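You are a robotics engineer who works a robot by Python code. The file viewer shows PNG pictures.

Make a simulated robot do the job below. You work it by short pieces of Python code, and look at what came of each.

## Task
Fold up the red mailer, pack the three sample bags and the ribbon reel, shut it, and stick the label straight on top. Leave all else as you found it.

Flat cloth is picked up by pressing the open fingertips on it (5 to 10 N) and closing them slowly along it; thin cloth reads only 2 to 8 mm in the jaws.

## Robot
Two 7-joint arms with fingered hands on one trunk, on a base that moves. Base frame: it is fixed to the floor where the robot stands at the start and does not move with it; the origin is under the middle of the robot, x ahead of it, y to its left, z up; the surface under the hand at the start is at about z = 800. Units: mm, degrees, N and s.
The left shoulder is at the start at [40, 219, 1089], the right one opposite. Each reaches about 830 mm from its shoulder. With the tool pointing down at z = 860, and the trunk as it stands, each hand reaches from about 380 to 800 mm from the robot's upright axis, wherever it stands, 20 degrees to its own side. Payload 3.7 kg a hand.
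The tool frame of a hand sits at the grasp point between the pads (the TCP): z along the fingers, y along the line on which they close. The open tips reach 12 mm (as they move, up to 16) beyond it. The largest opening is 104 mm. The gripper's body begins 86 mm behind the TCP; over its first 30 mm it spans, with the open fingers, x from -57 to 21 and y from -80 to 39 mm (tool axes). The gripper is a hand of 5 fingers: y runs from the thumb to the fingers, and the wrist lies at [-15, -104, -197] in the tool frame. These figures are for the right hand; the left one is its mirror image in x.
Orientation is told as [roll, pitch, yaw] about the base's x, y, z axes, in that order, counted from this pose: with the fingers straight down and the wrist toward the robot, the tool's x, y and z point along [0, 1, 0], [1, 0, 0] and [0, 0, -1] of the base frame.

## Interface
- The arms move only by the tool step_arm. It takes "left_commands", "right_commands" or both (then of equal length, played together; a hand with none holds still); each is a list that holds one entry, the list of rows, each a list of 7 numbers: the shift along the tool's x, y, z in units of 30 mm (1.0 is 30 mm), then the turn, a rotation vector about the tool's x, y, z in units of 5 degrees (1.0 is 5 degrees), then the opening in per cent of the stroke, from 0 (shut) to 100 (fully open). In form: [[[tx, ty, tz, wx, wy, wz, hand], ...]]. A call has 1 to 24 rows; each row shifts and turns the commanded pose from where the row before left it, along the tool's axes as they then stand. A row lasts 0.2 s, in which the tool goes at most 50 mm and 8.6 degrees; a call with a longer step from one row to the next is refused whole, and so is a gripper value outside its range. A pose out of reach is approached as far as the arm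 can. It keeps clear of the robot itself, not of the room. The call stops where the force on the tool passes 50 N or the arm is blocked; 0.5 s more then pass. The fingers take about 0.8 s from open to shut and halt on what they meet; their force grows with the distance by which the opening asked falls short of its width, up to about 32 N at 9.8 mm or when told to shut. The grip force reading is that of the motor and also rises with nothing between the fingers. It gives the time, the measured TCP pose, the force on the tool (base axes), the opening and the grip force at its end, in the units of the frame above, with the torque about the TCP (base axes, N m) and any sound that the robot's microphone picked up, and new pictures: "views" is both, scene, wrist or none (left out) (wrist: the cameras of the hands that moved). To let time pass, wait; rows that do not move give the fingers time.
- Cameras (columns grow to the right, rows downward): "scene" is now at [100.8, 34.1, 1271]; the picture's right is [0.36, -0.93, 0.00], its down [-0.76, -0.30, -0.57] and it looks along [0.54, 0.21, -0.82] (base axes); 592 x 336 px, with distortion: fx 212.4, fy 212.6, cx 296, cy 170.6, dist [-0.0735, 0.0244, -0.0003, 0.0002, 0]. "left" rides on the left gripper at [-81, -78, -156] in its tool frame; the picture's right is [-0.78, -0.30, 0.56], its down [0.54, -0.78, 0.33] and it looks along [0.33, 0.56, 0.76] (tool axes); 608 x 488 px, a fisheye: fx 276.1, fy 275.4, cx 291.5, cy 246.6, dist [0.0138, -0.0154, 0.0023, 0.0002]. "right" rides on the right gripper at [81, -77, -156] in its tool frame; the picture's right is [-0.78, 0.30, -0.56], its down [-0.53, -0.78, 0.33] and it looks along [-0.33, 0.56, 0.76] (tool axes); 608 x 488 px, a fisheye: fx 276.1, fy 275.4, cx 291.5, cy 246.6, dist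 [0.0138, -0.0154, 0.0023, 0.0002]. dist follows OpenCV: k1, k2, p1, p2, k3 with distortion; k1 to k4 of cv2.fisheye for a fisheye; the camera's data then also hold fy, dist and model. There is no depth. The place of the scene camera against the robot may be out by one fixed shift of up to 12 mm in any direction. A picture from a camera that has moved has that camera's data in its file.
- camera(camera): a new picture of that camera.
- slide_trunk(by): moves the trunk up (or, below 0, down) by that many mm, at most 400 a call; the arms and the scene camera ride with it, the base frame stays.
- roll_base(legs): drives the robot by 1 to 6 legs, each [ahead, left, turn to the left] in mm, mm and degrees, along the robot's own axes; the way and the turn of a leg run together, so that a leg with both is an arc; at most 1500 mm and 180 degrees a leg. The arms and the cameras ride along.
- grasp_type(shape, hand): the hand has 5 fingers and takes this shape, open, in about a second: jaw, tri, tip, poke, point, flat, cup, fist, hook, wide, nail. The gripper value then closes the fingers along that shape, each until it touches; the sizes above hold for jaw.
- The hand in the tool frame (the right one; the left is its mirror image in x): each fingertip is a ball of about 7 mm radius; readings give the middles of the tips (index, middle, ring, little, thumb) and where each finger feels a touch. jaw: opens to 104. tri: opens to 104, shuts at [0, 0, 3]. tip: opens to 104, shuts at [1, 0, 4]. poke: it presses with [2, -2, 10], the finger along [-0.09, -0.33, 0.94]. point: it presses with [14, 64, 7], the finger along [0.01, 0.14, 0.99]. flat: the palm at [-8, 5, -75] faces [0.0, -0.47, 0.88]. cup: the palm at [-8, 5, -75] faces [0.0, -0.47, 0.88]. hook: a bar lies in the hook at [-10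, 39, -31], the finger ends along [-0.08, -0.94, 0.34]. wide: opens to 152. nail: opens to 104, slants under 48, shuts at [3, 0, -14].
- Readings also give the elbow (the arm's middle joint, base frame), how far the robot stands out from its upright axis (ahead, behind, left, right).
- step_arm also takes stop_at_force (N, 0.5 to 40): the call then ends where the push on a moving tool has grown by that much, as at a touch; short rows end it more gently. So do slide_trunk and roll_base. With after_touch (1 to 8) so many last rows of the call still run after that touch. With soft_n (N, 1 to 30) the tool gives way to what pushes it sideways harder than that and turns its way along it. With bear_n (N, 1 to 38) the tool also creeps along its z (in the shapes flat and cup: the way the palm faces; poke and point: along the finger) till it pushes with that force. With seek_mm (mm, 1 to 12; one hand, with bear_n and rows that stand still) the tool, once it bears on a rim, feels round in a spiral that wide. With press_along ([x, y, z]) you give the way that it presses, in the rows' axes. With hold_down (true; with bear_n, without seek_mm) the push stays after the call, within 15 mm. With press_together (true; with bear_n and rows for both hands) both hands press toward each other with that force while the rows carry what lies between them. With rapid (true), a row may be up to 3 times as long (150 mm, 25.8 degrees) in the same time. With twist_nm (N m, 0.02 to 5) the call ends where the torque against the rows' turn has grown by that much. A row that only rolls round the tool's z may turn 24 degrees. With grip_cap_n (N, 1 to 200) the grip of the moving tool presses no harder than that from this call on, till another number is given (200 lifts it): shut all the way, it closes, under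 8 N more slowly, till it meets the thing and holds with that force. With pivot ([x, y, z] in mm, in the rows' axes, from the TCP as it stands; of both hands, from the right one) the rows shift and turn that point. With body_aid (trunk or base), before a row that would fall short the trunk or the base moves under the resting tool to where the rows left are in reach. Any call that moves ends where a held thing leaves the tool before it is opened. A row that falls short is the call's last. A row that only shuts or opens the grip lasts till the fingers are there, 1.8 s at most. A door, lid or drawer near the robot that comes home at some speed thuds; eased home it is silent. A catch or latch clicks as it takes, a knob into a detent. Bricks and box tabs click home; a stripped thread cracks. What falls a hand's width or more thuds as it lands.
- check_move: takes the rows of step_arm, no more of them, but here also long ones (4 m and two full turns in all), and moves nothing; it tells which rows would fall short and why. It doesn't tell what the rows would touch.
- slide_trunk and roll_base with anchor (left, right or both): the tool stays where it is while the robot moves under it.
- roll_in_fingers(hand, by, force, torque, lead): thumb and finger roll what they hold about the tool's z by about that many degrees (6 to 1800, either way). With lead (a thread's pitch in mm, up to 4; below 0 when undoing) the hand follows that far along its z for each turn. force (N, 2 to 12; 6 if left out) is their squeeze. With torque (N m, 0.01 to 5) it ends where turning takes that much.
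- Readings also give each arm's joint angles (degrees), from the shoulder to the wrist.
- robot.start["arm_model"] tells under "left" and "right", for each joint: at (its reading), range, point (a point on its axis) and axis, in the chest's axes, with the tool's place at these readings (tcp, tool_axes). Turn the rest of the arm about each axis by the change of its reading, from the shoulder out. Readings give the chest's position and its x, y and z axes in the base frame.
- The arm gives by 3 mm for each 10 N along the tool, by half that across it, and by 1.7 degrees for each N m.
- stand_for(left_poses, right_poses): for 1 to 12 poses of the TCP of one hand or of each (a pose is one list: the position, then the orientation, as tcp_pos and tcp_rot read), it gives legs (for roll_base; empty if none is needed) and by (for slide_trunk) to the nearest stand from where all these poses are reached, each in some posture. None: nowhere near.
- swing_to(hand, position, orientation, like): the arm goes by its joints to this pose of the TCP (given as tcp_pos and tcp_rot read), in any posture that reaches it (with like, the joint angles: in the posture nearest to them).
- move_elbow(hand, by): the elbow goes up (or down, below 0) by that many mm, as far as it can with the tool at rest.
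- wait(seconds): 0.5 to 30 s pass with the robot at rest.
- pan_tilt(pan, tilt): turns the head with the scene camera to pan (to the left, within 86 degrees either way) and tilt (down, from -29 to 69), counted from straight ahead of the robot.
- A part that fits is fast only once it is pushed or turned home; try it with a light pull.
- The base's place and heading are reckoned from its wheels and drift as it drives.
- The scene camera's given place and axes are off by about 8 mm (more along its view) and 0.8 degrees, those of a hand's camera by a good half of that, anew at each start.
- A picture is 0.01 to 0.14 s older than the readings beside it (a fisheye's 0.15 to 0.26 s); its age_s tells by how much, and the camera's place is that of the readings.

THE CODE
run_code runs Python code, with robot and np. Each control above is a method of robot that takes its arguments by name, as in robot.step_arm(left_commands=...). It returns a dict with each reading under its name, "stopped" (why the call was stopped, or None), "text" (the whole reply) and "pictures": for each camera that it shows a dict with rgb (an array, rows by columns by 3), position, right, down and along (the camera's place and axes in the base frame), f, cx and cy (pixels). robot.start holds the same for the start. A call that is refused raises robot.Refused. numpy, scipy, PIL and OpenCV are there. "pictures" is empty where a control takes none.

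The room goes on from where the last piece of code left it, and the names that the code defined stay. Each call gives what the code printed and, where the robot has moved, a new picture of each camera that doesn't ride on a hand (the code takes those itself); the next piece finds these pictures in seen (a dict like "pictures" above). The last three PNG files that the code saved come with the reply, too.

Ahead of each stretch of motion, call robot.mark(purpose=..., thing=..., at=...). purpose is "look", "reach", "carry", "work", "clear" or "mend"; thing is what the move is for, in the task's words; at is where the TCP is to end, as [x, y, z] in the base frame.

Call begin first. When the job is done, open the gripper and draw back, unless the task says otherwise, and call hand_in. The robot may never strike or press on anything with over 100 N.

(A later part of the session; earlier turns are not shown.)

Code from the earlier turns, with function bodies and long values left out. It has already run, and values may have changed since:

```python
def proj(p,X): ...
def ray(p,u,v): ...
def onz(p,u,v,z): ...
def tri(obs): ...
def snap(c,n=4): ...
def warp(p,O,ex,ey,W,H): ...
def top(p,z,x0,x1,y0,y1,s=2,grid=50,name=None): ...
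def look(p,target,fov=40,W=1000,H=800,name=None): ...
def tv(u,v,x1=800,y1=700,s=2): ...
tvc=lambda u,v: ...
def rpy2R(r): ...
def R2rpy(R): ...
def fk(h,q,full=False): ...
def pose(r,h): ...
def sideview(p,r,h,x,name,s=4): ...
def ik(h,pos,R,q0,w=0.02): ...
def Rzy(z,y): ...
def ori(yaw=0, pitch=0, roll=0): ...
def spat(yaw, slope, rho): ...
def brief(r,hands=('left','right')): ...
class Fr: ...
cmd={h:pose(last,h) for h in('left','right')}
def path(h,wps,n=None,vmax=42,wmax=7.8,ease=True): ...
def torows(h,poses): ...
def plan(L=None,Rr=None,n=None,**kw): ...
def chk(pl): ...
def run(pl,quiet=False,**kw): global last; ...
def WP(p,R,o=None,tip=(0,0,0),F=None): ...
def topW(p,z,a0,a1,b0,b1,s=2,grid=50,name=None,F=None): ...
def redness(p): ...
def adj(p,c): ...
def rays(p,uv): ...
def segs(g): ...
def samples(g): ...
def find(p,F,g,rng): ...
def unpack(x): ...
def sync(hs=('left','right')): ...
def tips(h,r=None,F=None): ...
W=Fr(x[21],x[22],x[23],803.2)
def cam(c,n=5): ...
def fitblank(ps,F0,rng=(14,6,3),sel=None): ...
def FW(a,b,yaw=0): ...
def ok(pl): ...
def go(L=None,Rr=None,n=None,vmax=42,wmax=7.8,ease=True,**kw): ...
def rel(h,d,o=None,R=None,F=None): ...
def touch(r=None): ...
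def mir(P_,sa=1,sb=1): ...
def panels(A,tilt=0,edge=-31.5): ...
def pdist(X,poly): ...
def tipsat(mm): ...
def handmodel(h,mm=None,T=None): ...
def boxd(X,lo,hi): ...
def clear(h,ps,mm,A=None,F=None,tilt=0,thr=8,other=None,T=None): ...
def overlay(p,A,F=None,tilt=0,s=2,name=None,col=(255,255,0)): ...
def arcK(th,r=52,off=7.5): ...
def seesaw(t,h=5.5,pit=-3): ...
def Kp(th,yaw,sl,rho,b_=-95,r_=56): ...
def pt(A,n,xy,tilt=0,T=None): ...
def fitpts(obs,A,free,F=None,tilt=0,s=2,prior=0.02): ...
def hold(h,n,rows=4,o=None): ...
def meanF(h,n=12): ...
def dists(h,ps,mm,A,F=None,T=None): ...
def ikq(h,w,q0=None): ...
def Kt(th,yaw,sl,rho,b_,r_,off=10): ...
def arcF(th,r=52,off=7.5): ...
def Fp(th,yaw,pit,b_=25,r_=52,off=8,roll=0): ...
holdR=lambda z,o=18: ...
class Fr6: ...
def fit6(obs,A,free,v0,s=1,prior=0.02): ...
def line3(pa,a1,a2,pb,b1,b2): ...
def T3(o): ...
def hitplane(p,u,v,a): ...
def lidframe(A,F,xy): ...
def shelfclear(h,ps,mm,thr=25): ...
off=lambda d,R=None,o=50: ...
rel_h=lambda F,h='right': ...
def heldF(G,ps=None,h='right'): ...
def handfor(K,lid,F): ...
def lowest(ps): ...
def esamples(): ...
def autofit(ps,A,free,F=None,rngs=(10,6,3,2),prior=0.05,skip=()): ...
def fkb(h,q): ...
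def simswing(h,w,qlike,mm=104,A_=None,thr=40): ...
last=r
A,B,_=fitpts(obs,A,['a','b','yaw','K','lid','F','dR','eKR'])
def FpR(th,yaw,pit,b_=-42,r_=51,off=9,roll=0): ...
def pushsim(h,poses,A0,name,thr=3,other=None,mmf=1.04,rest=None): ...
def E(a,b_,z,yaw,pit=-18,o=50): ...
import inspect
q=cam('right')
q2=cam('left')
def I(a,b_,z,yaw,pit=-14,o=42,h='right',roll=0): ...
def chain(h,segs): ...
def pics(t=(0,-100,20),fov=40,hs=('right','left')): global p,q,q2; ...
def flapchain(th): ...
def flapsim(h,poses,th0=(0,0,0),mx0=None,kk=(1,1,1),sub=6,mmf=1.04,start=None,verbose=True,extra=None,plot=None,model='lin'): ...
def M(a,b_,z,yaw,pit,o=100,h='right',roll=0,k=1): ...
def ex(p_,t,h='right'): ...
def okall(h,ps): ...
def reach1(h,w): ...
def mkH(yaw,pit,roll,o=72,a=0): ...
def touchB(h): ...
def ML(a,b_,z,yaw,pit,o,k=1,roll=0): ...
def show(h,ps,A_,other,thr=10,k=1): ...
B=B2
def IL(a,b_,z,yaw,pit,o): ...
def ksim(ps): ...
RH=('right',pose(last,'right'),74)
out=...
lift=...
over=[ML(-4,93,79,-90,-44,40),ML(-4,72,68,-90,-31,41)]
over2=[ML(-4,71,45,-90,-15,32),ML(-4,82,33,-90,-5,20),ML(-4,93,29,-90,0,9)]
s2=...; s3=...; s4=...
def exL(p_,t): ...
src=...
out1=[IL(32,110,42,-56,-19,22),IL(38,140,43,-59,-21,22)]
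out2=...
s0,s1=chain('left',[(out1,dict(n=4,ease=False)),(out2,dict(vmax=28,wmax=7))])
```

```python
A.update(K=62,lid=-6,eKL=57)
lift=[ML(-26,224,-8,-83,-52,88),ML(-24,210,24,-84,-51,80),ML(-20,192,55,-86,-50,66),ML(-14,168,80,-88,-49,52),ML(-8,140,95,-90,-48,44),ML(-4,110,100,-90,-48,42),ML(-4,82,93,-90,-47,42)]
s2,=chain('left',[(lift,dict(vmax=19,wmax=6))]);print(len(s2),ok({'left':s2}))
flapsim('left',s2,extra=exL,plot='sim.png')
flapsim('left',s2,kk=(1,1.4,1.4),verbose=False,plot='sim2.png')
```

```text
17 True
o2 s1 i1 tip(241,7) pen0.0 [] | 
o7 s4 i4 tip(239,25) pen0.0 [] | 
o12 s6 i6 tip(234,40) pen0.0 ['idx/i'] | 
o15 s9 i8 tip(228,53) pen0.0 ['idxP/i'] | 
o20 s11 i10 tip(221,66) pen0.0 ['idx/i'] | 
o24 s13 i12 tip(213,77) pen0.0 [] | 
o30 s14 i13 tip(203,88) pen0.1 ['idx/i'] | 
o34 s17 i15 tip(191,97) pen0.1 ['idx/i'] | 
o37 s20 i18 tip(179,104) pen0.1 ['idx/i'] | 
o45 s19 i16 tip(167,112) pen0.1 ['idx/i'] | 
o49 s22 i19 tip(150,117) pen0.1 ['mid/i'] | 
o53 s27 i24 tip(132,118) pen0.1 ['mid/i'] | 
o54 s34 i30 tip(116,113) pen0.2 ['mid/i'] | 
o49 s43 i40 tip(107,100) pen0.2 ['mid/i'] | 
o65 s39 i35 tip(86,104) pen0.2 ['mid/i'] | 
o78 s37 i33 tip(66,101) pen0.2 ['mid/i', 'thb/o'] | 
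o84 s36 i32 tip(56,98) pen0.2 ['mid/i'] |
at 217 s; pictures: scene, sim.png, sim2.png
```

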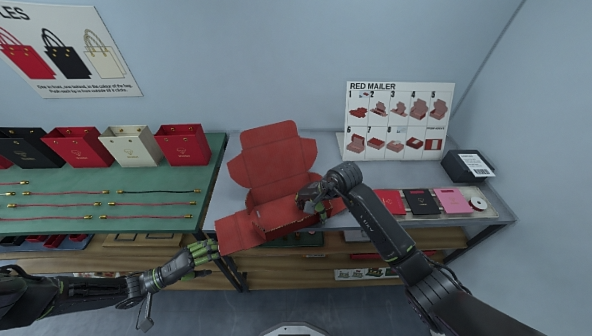

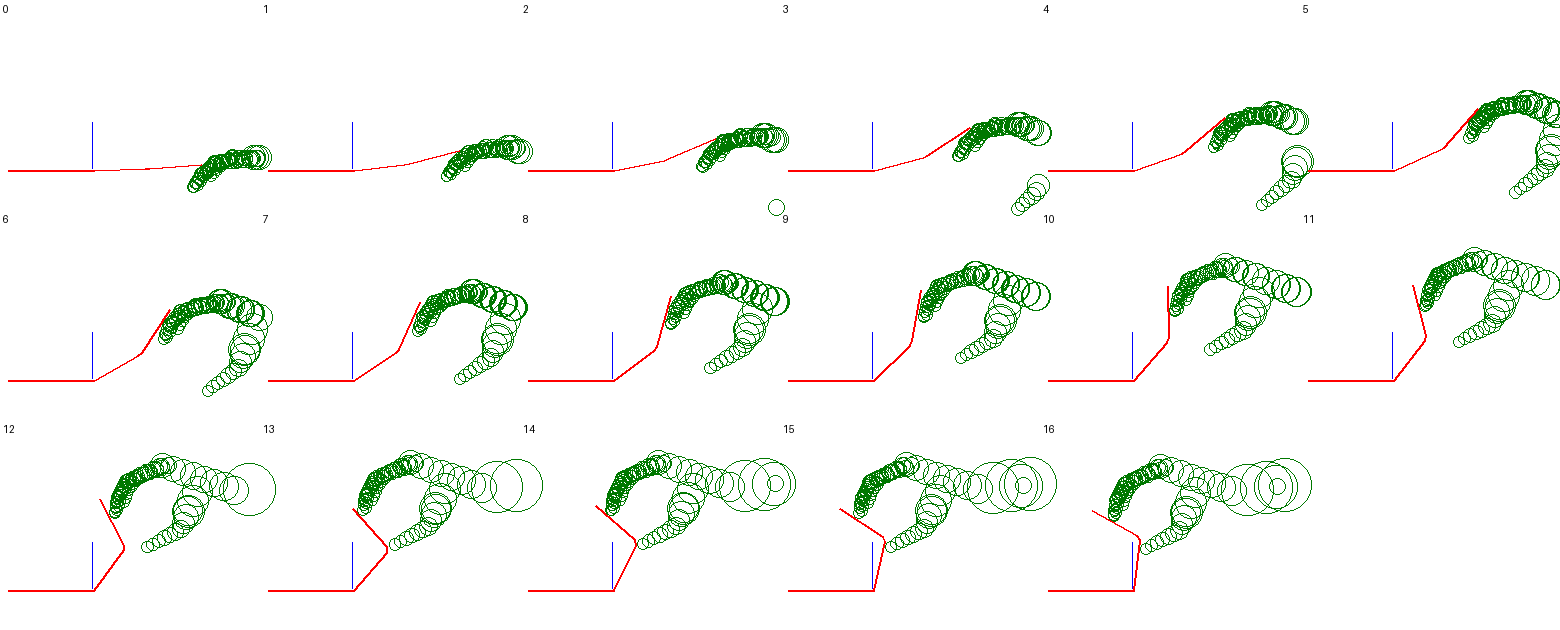

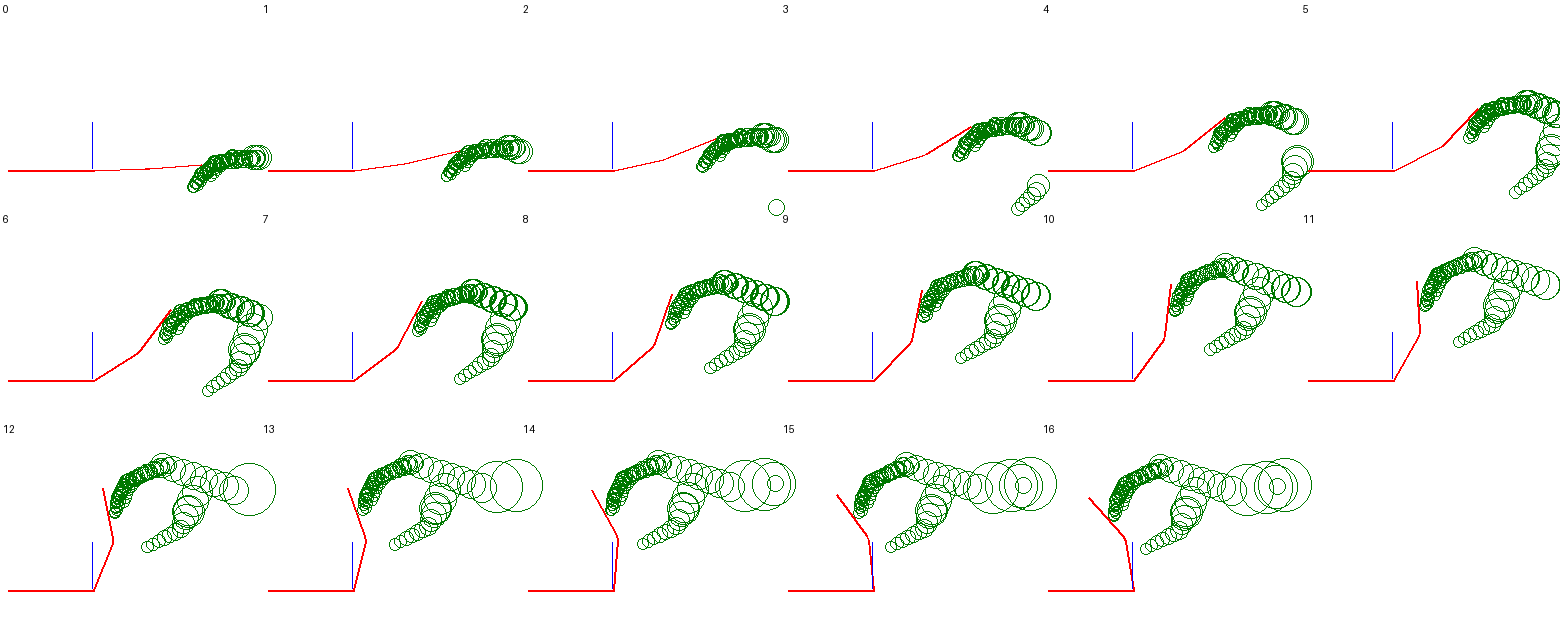

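```python
lift=[ML(-26,224,-8,-83,-52,88),ML(-24,210,24,-84,-51,80),ML(-20,192,55,-86,-50,66),ML(-14,168,79,-88,-49,52),ML(-8,140,92,-90,-48,44),ML(-4,112,96,-90,-48,42)]
s2,=chain('left',[(lift,dict(vmax=19,wmax=6))]);assert ok({'left':s2})
robot.mark(purpose='work',thing='red mailer: left side flap',at=[float(v) for v in s2[-1][0]])
r=run({'left':s2})
print(np.round(tips('left',F=B),1),touchB('left'),last['left_joint angles'],last['right_ft_force'])
pics((0,100,50),50)
A1=dict(A,oL=80,sL=18,iL=15,eFL=84,eKL=84)
overlay(q,A1,B,s=2,name='r.png');overlay(q2,A1,B,s=2,name='l.png')
```

```text
left W [-166.5  119.6   77.5] err [-1.1  1.6 -0.4] 0.4 F [-2.3  3.1  1.3] open 44.7 grip 0.0
time: 220.6 | left_touch: [-, -, -, -, [-4.1, -36.3, 12.9]] | right_still pressing with: 20 | right_touch: [[10.2, 49.6, 10.4], [-8.2, 43.7, 11.1], -, -, [-1.1, -40.8, -36.6]] | left joints allow a turn about the tool's z of: [230.0, -90.0]
[[-21.5 113.6  96. ]
 [ -4.8 113.8  95.9]
 [ 13.1 116.  100.4]
 [ 26.1 123.6 109.4]
 [-15.8 155.5  51.6]] [None, None, None, None, array([-19.6, 151.1,  42. ])] [68.7, 57.0, -118.8, 95.0, 41.3, 41.8, 19.6] [-1.6, -2.0, 20.4]
at 221 s; pictures: scene, z.png, r.png, l.png
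```

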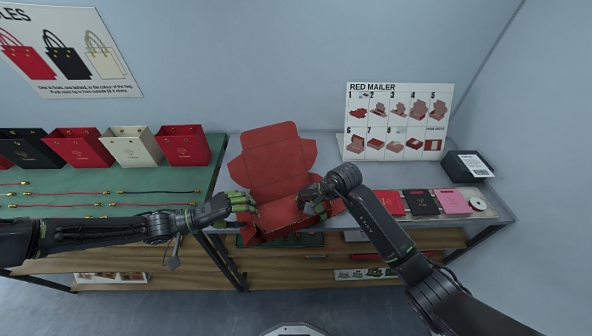

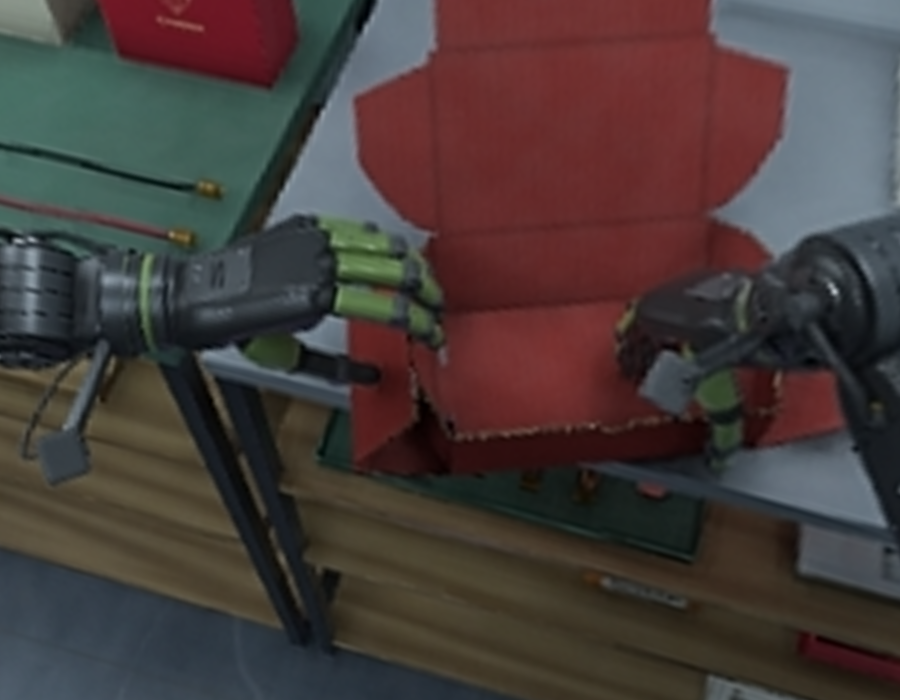

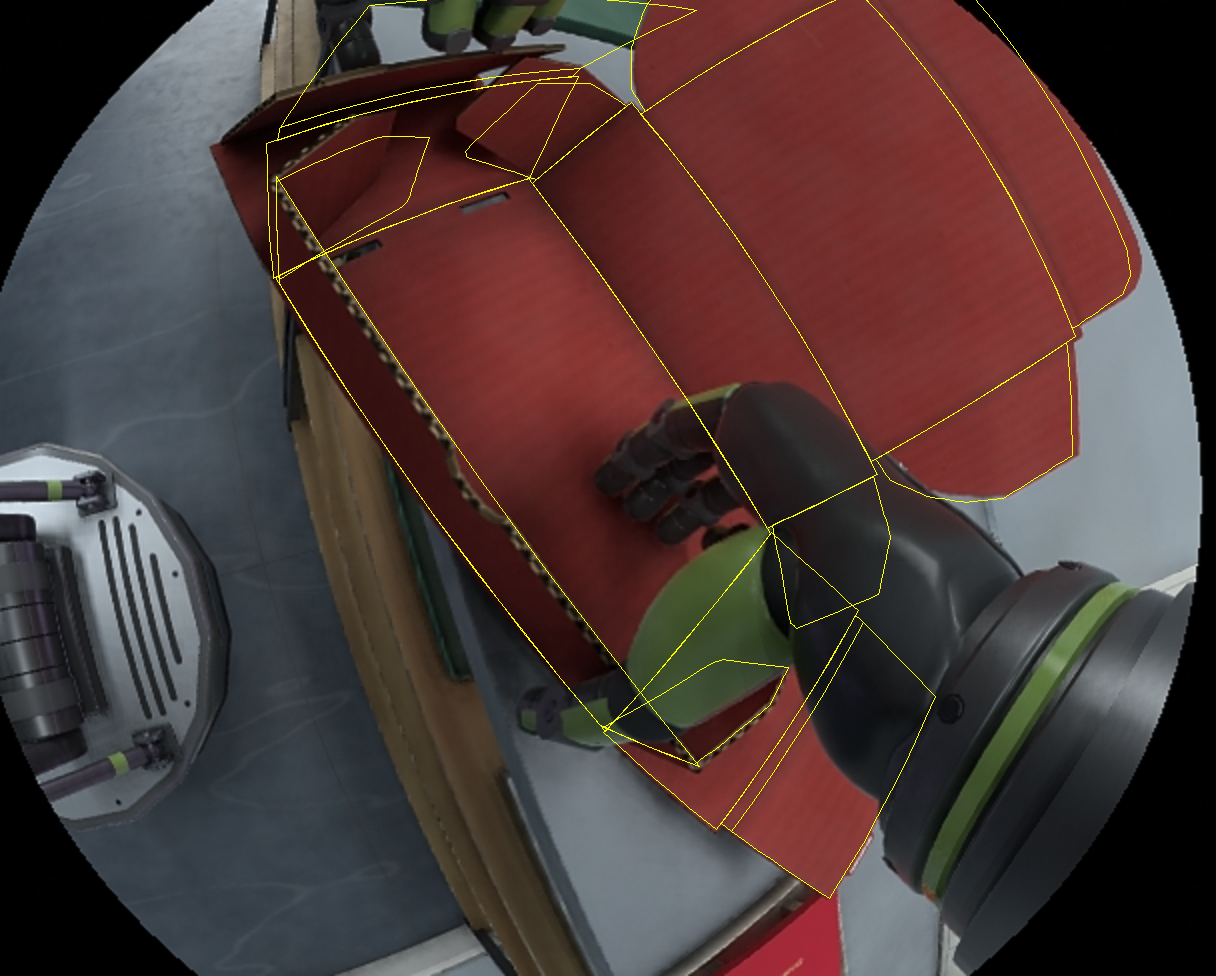

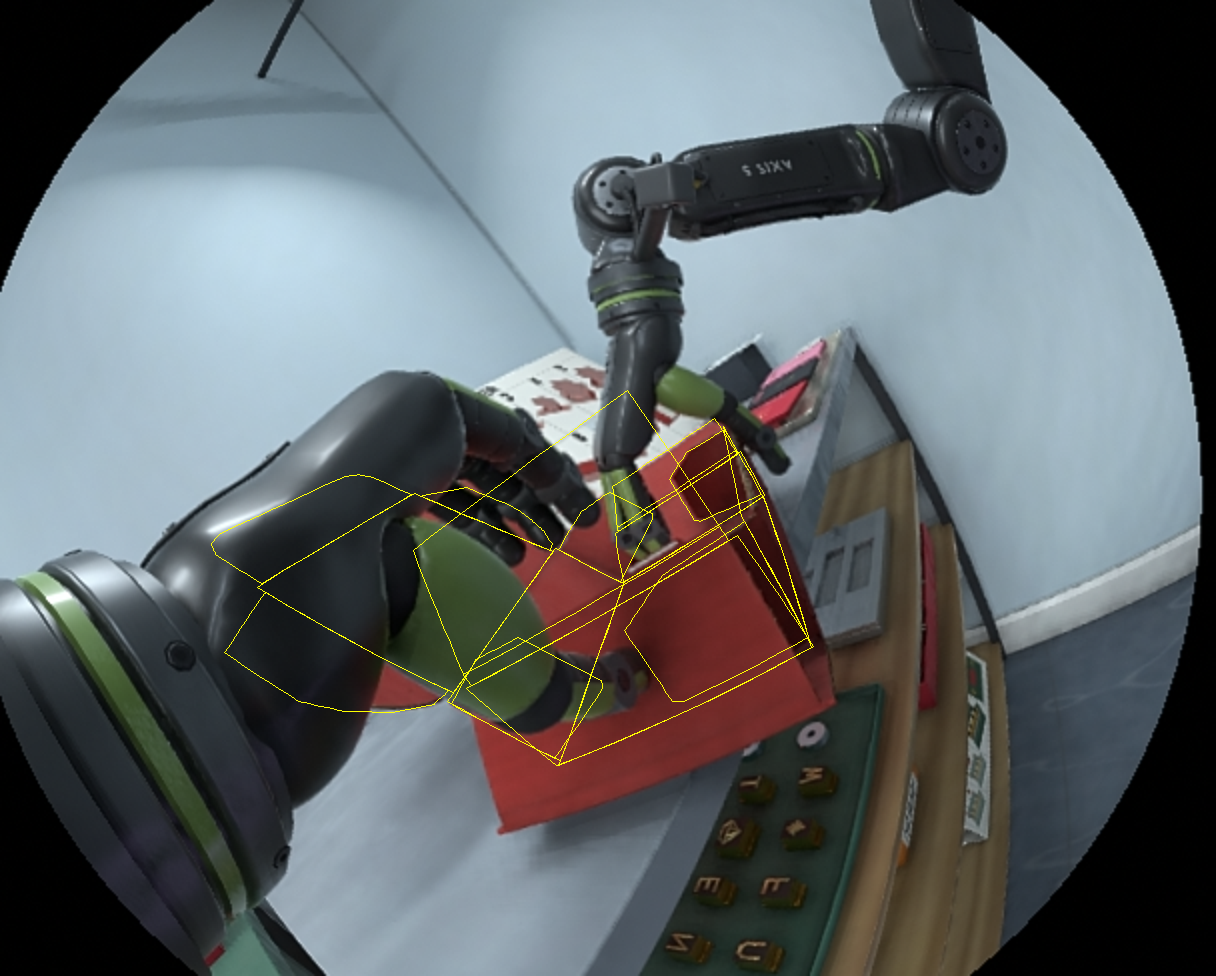

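```python
obs=[(q,'base',(35,101.5),484,202),(q,'F',(-129.5,-105),696,767),(q,'F',(-129.5,105),276,181),(q,'oL',(-67.5,171.5),212,147),(q,'iL',(61,239),565,47),(q,'iL',(-61,239),275,97),(q,'dR',(233,-152),1078,456),(q,'lid',(259,-97.5),1082,337),
 (q,'eKL',(72,167),459,124),(q,'eKL',(111.5,167),524,58),
 (q2,'oL',(-67.5,171.5),835,704),(q2,'oL',(67.5,171.5),499,833),(q2,'iL',(-61,239),723,508),(q2,'iR',(-61,-239),718,419)]
A2,B2,_=fitpts(obs,dict(A,oL=15,sL=55,iL=55),['a','b','yaw','F','K','lid','oL','iL','eKL'])
overlay(q,A2,B2,s=2,name='r.png');overlay(q2,A2,B2,s=2,name='l.png')
look(q,B.p([-20,125,35]),50,1000,800,'z.png')
```

```text
{'a': -104.3, 'b': -2.3, 'yaw': 21.3, 'F': 86.4, 'K': 58.8, 'lid': 1.9, 'oL': 17.3, 'iL': 58.4, 'eKL': 69.6} res [ 1.4  1.9  2.2  0.9  2.5  2.   1.   0.2  2.8  0.8  6.6  2.9 13.8  2. ]
at 221 s; pictures: r.png, l.png, z.png
```

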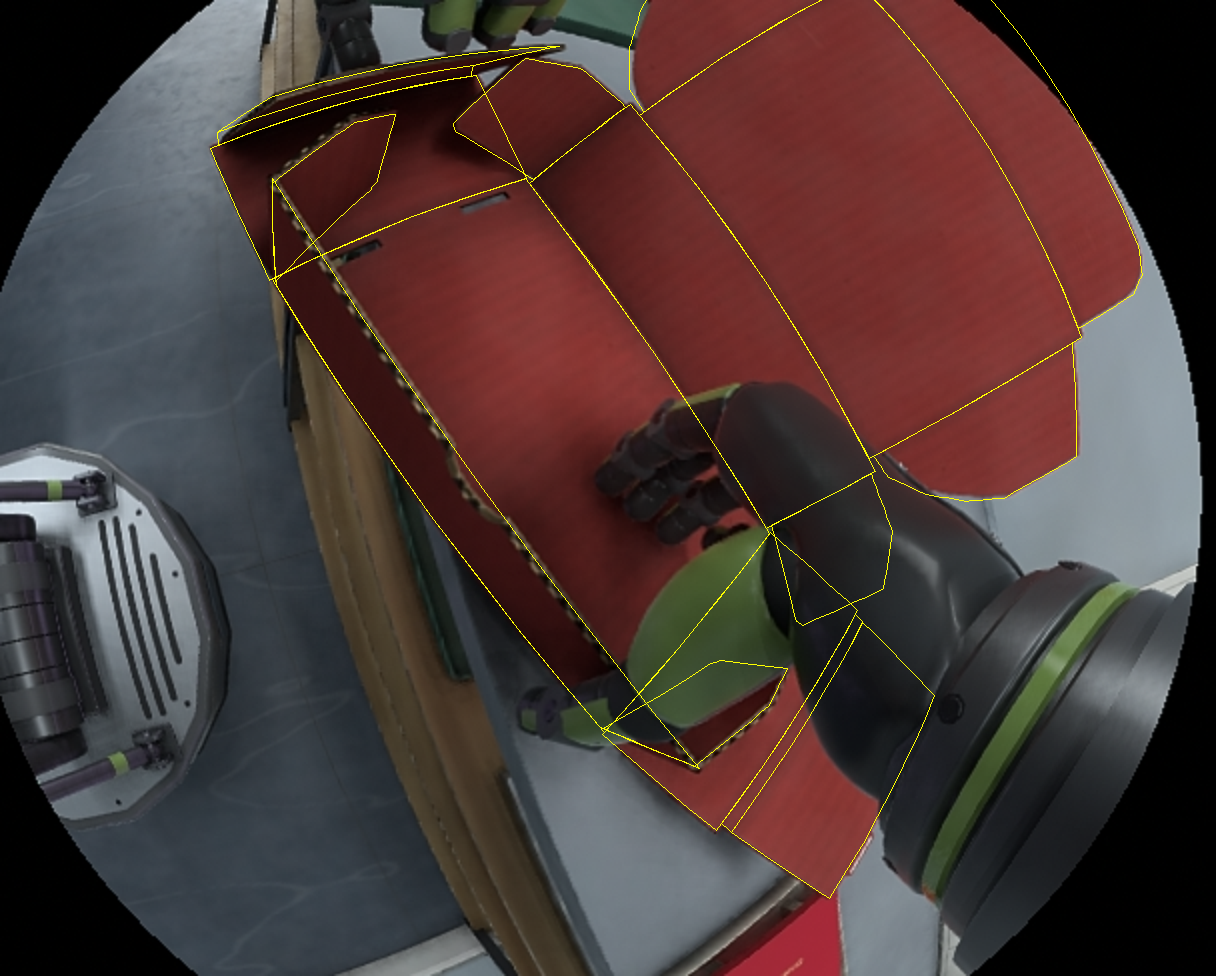

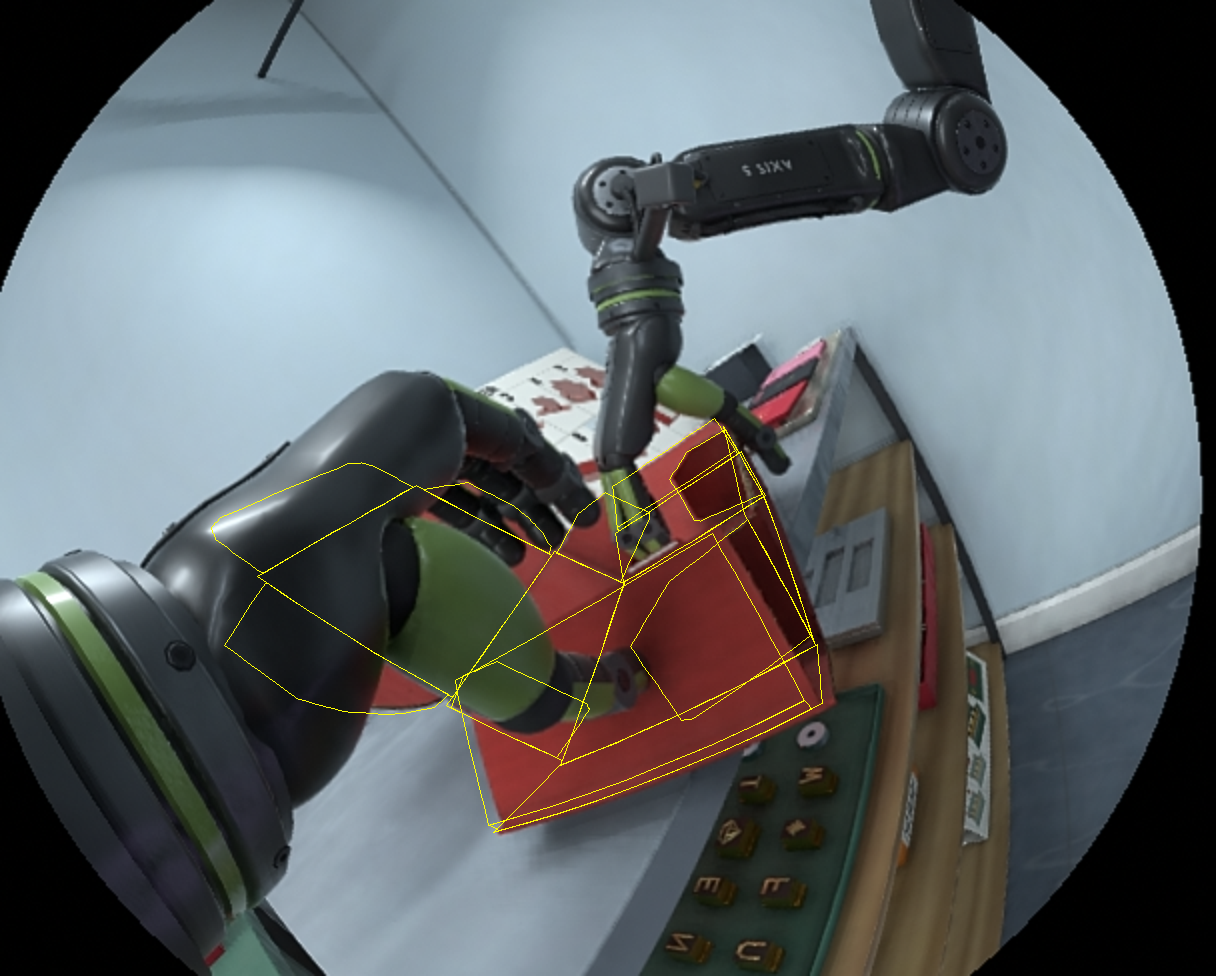

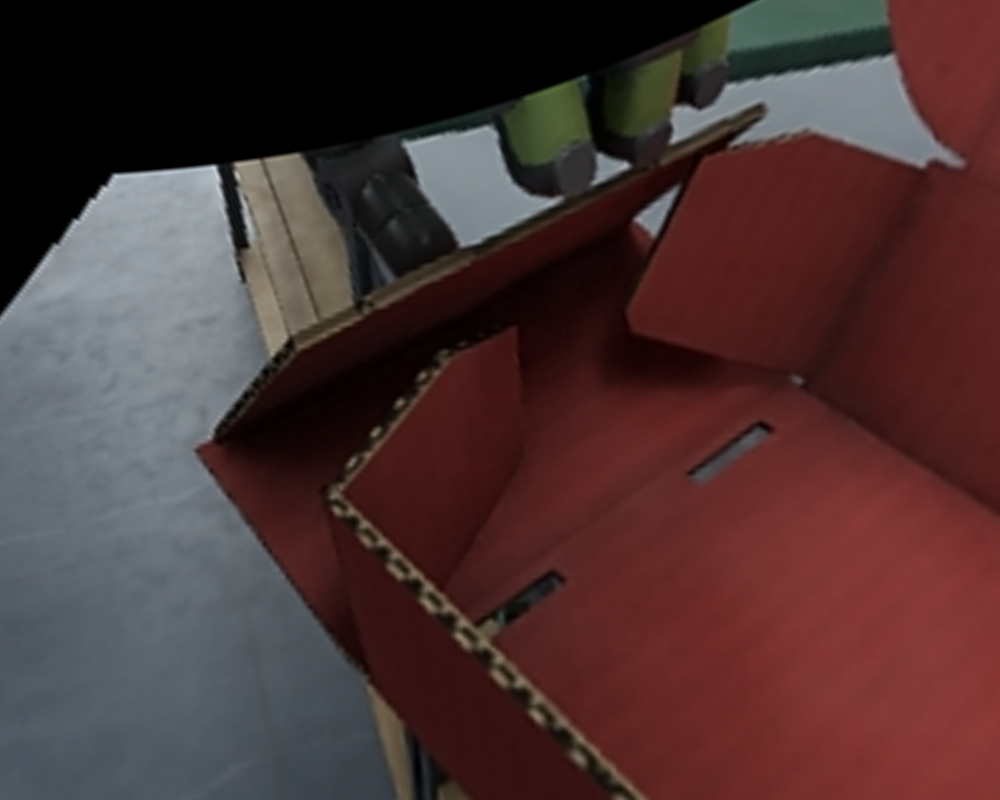

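```python
B=B2;A.update(A2);A.update(K=61,lid=-3,eKL=64)
RH=('right',pose(last,'right'),74)
def TL(a,b_,z,yaw,pit,o): return ML(a,b_,z,yaw,pit,o,4)
phA=[TL(-19,167,41,-87,-55,40),TL(-22,181,22,-84,-61,40),TL(-23,180,6,-82,-63,42),TL(-23,165,5,-82,-63,44)]
phB=[TL(-23,160,20,-83,-61,43),TL(-21,150,36,-85,-56,42),TL(-18,135,47,-88,-51,42),TL(-16,119,52,-90,-47,42)]
s1,s2=chain('left',[(phA,dict(vmax=12,wmax=4)),(phB,dict(vmax=10,wmax=4))]);print(len(s1),len(s2),ok({'left':s1+s2}))
flapsim('left',s1+s2,th0=(17,56,57),extra=exL,plot='sim.png')
show('left',s1+s2,dict(A,oL=0,sL=0,iL=0),RH,thr=-20)
```

```text
10 10 True
o15 s61 i57 tip(127,69) pen0.0 [] | 
o15 s61 i57 tip(127,69) pen0.0 [] | 
o15 s61 i57 tip(127,69) pen0.0 [] | 
o15 s61 i57 tip(127,69) pen0.0 [] | 
o15 s61 i57 tip(127,69) pen0.0 [] | 
o15 s61 i57 tip(127,69) pen0.0 [] | 
o15 s61 i57 tip(127,69) pen0.0 [] | 
o15 s61 i57 tip(127,69) pen0.0 [] | 
o18 s65 i56 tip(121,66) pen0.3 ['idx/i'] | 
o17 s69 i56 tip(119,62) pen0.3 ['idx/i'] | 
o20 s68 i55 tip(118,66) pen0.3 ['idx/i'] | 
o27 s64 i51 tip(114,73) pen0.2 ['idx/i'] | 
o36 s61 i47 tip(108,80) pen0.2 ['idx/i', 'mid/i'] | 
o44 s57 i44 tip(100,86) pen0.1 ['idx/i', 'mid/i', 'thb/o'] | 
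o52 s54 i40 tip(92,90) pen0.2 ['mid/i', 'thb/o'] | 
o60 s50 i37 tip(84,94) pen0.2 ['mid/i', 'thb/o'] | 
o60 s50 i37 tip(84,94) pen7.7 ['idx/i', 'mid/i', 'thb/o', 'thb/s'] | 
o76 s43 i30 tip(66,98) pen0.2 ['mid/i', 'thb/o'] | 
o84 s39 i26 tip(56,99) pen0.1 ['mid/i', 'thb/o'] | 
o88 s37 i25 tip(52,99) pen0.1 ['mid/i', 'thb/o'] | 
[ -3. 116.  95.] [-14. 155.  52.] 
[ -5. 125.  91.] [-17. 161.  47.] 
[ -6. 133.  87.] [-19. 166.  42.] 
[ -7. 141.  82.] [-20. 172.  36.] 
[ -8. 150.  77.] [-21. 179.  29.] 
[ -8. 154.  70.] [-22. 181.  22.] 
[ -8. 154.  61.] [-23. 181.  11.] 
[ -8. 153.  57.] [-23. 179.   6.] 
[ -8. 144.  58.] [-23. 171.   5.] 
[ -8. 138.  58.] [-23. 165.   5.] 
[ -8. 137.  61.] [-23. 164.   9.] 
[ -9. 133.  68.] [-23. 161.  17.] 
[ -8. 129.  74.] [-23. 158.  24.] 
[ -8. 123.  80.] [-22. 154.  31.] 
[ -7. 116.  84.] [-21. 149.  37.] 
[ -6. 108.  88.] [-19. 143.  42.] 
[ -6. 100.  91.] [-18. 136.  46.] 
[-5. 91. 92.] [-17. 130.  49.] 
[-5. 82. 93.] [-16. 122.  51.] 
[-5. 78. 94.] [-16. 119.  52.]
at 221 s; pictures: scene, sim.png
```

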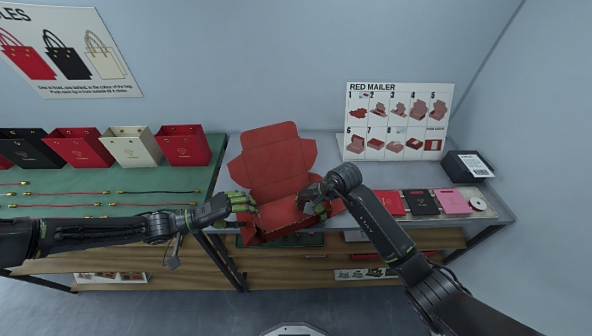

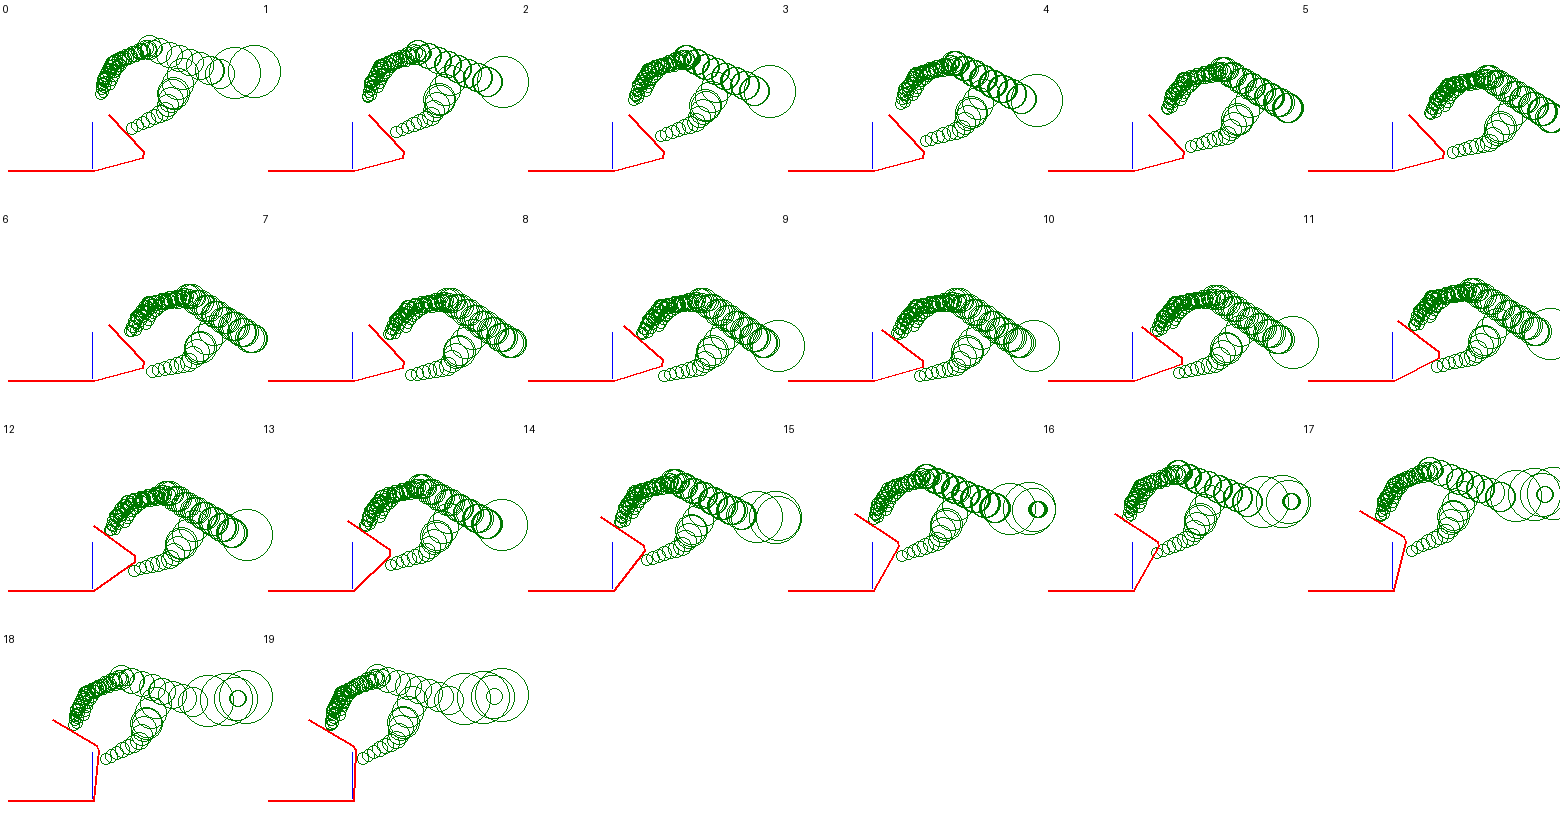

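```python
a1=[TL(-16,159,47,-89,-53,20)]
a2=[TL(-18,171,33,-87,-51,28),TL(-21,181,20,-84,-54,40),TL(-23,179,6,-82,-61,45),TL(-23,165,5,-82,-63,46)]
s0,s1=chain('left',[(a1,dict(n=4)),(a2,dict(vmax=11,wmax=4))]);assert ok({'left':s0+s1})
show('left',s0+s1,A,RH,thr=3)
robot.mark(purpose='mend',thing='red mailer: left outer wall caught on the front ear',at=[float(v) for v in s1[-1][0]])
r=run({'left':s0+s1})
print(np.round(tips('left',F=B),1),touchB('left'),last['right_ft_force'])
pics((0,100,50),50)
look(q,B.p([-20,125,35]),60,1000,800,'r.png')
```

```text
[ -3. 116.  93.] [-14. 153.  53.] iL:thb -2
[ -4. 125.  85.] [-15. 155.  50.] iL:thb -2
[ -4. 133.  78.] [-16. 158.  48.] iL:thb -2
[ -5. 137.  75.] [-16. 159.  47.] iL:thb -1
[ -5. 139.  72.] [-16. 162.  43.] iL:thb -1
[ -5. 143.  67.] [-18. 169.  35.] iL:thb -1
[ -6. 147.  65.] [-20. 178.  25.] sL:thb -0, iL:thb -0
[ -7. 149.  63.] [-21. 181.  17.] iL:idx 1
[ -8. 150.  59.] [-22. 180.  10.] iL:idx -1
[ -8. 150.  59.] [-23. 179.   6.] iL:idx -1
[ -8. 142.  59.] [-23. 171.   5.] iL:idx -6
[ -8. 137.  60.] [-23. 165.   5.] iL:mid -6
left W [-183.6  138.7   34.1] err [-3.6  5.9 -0.5] 0.7 F [-4.3  9.4  1.6] open 49.5 grip 6.3
time: 223.5 | left_touch: [[-5.9, 33.6, 11.3], -, -, -, [1.5, -34.0, 9.4]] | right_still pressing with: 20 | right_touch: [[7.1, 49.9, 9.7], [-8.2, 44.6, 11.1], -, -, [-1.1, -39.5, -36.2]] | left joints allow a turn about the tool's z of: [150.0, -120.0]
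[[-26.2 140.2  61.8]
 [ -9.8 144.8  57.6]
 [  7.  151.5  58.1]
 [ 19.6 163.1  66.3]
 [-24.2 173.2   2.6]] [array([-24.8, 134. ,  58.6]), None, None, None, array([-22.3, 167.8,  -0.4])] [2.6, -4.5, 18.6]
at 223 s; pictures: scene, z.png, l.png, r.png
```

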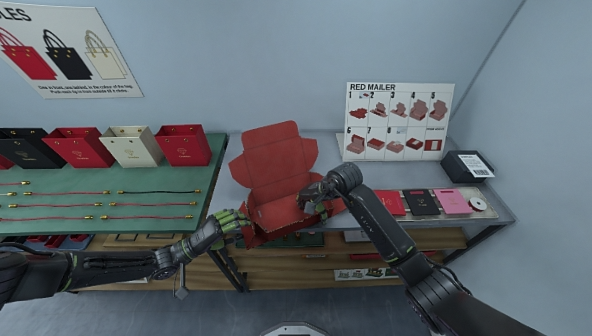

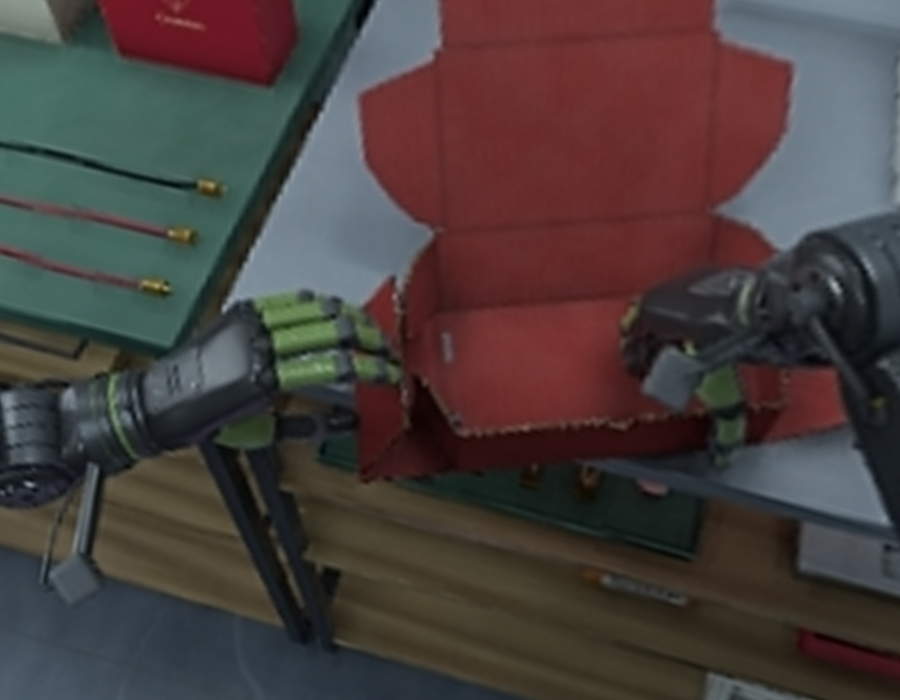

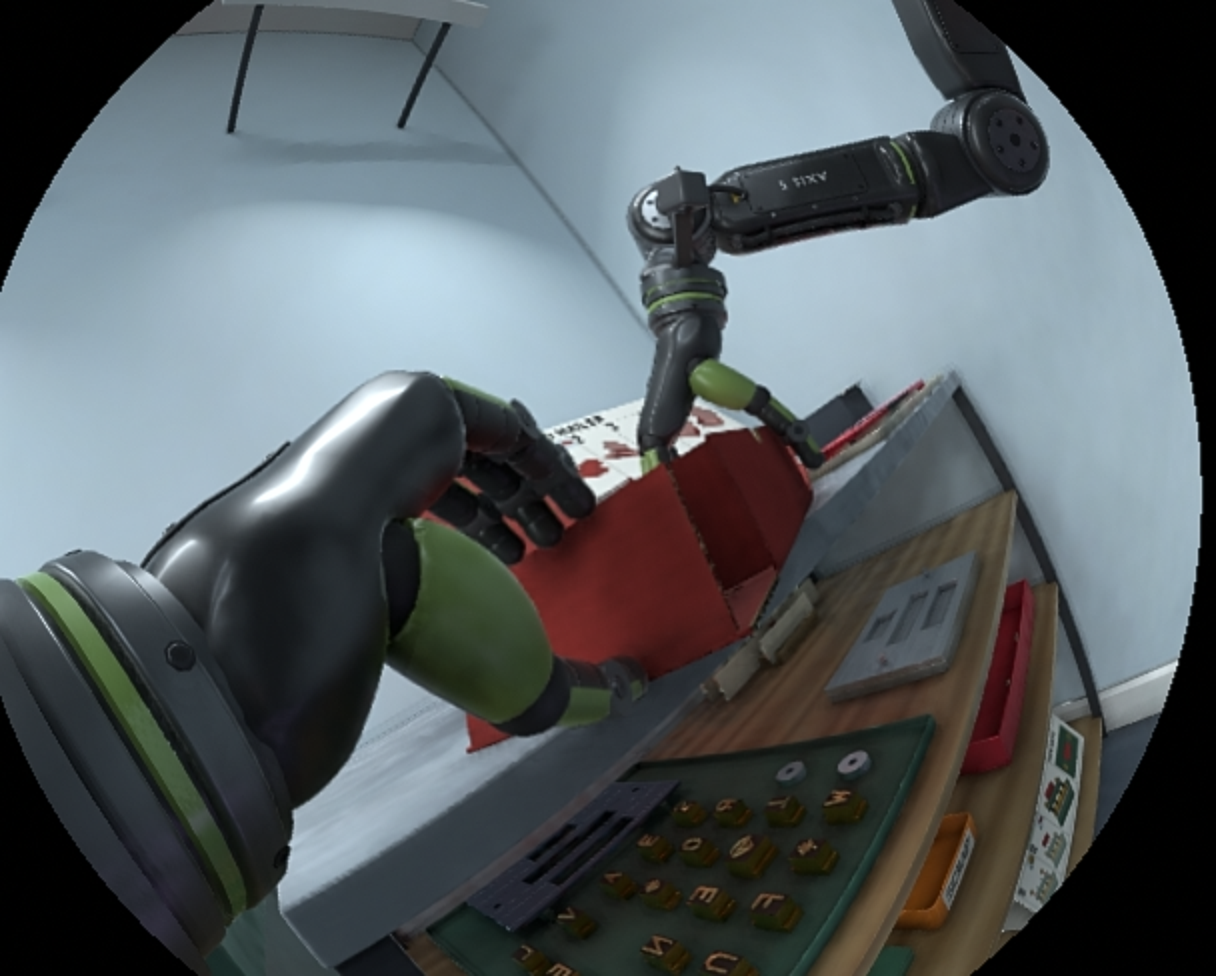

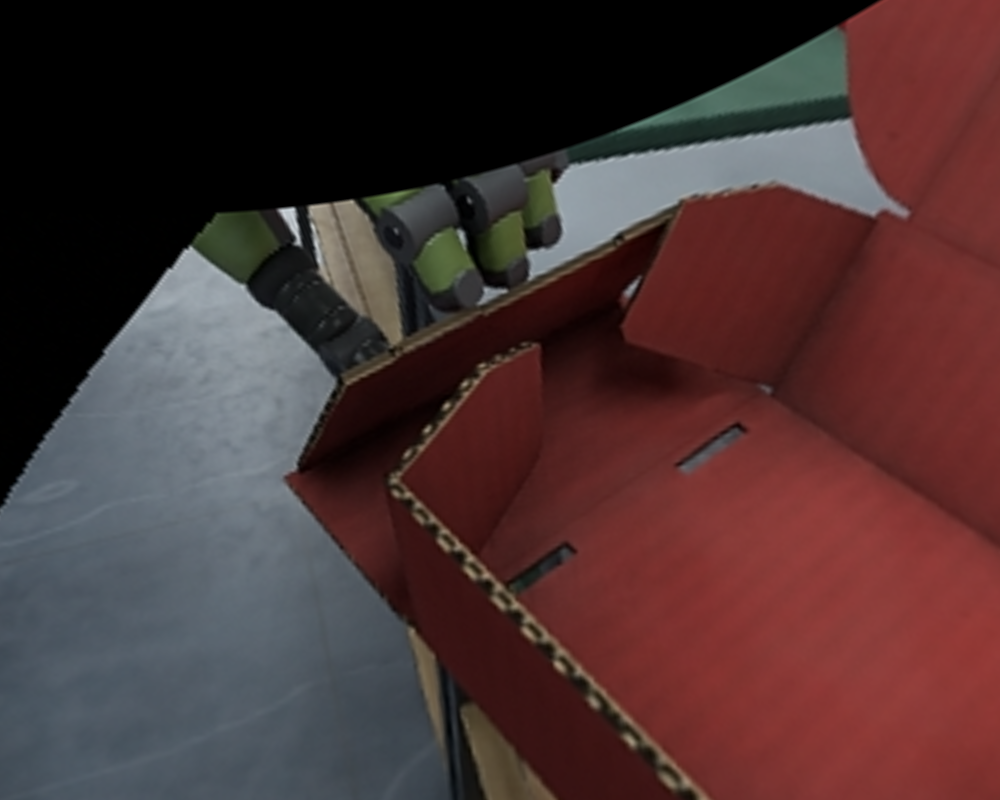

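```python
cmd['left']=s1[-1][:2]
print(last['left_elbow'],W.inv(np.array(last['left_elbow'])))
a3=[TL(-24,173,-1,-82,-64,44),TL(-25,174,-13,-82,-66,46),TL(-26,161,-13,-82,-68,48)]
s1,=chain('left',[(a3,dict(vmax=8,wmax=4))]);assert ok({'left':s1})
show('left',s1,dict(A,oL=0),RH,thr=12)
robot.mark(purpose='mend',thing='red mailer: thumb under the left outer wall',at=[float(v) for v in s1[-1][0]])
r=run({'left':s1})
print(np.round(tips('left',F=B),1),touchB('left'),last['right_ft_force'])
pics((0,100,50),50)
overlay(q,dict(A,oL=0,sL=68,iL=68),B,s=2,name='r.png')
```

```text
[-2.0, 908.0, 1081.3] [-392.58339204  455.16610587  278.1       ]
[ -8. 140.  58.] [-23. 168.   4.] eFL:idx 9, oL:thb -3, sL:thb -7, iL:thb -7
[ -9. 146.  55.] [-24. 172.   1.] oL:thb -6, sL:thb -7, iL:ring -7
[-10. 148.  50.] [-24. 174.  -5.] oL:thb -3, sL:thb -3, iL:ring -7
[-10. 149.  44.] [-25. 174. -12.] oL:thb 4, sL:thb 4, iL:idx -7
[-11. 148.  44.] [-25. 172. -13.] oL:thb 5, sL:thb 5, iL:idx -8
[-11. 141.  45.] [-26. 165. -13.] eFL:mid 6, oL:thb 3, sL:thb 3, iL:mid -8
[-12. 137.  46.] [-26. 161. -13.] eFL:mid 3, oL:thb 1, sL:thb 1, iL:ring -7
left W [-182.6  129.4   17.9] err [-0.2 -0.6 -0.5] 0.4 F [-0.6  1.9  1.2] open 49.2 grip 0.0
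time: 225.4 | left_touch: [-, [6.5, 31.0, 11.4], -, -, -] | right_still pressing with: 20 | right_touch: [[6.8, 49.8, 9.7], [-7.7, 44.1, 11.3], -, -, [-1.3, -40.6, -36.3]] | left joints allow a turn about the tool's z of: [160.0, -130.0]
[[-28.7 134.1  45.7]
 [-11.9 137.1  46.4]
 [  4.3 143.5  47.2]
 [ 16.6 155.3  54.2]
 [-26.6 160.3 -13.2]] [None, array([-15.3, 130. ,  42.3]), None, None, None] [1.2, -2.9, 19.8]
at 225 s; pictures: scene, z.png, l.png, r.png
```

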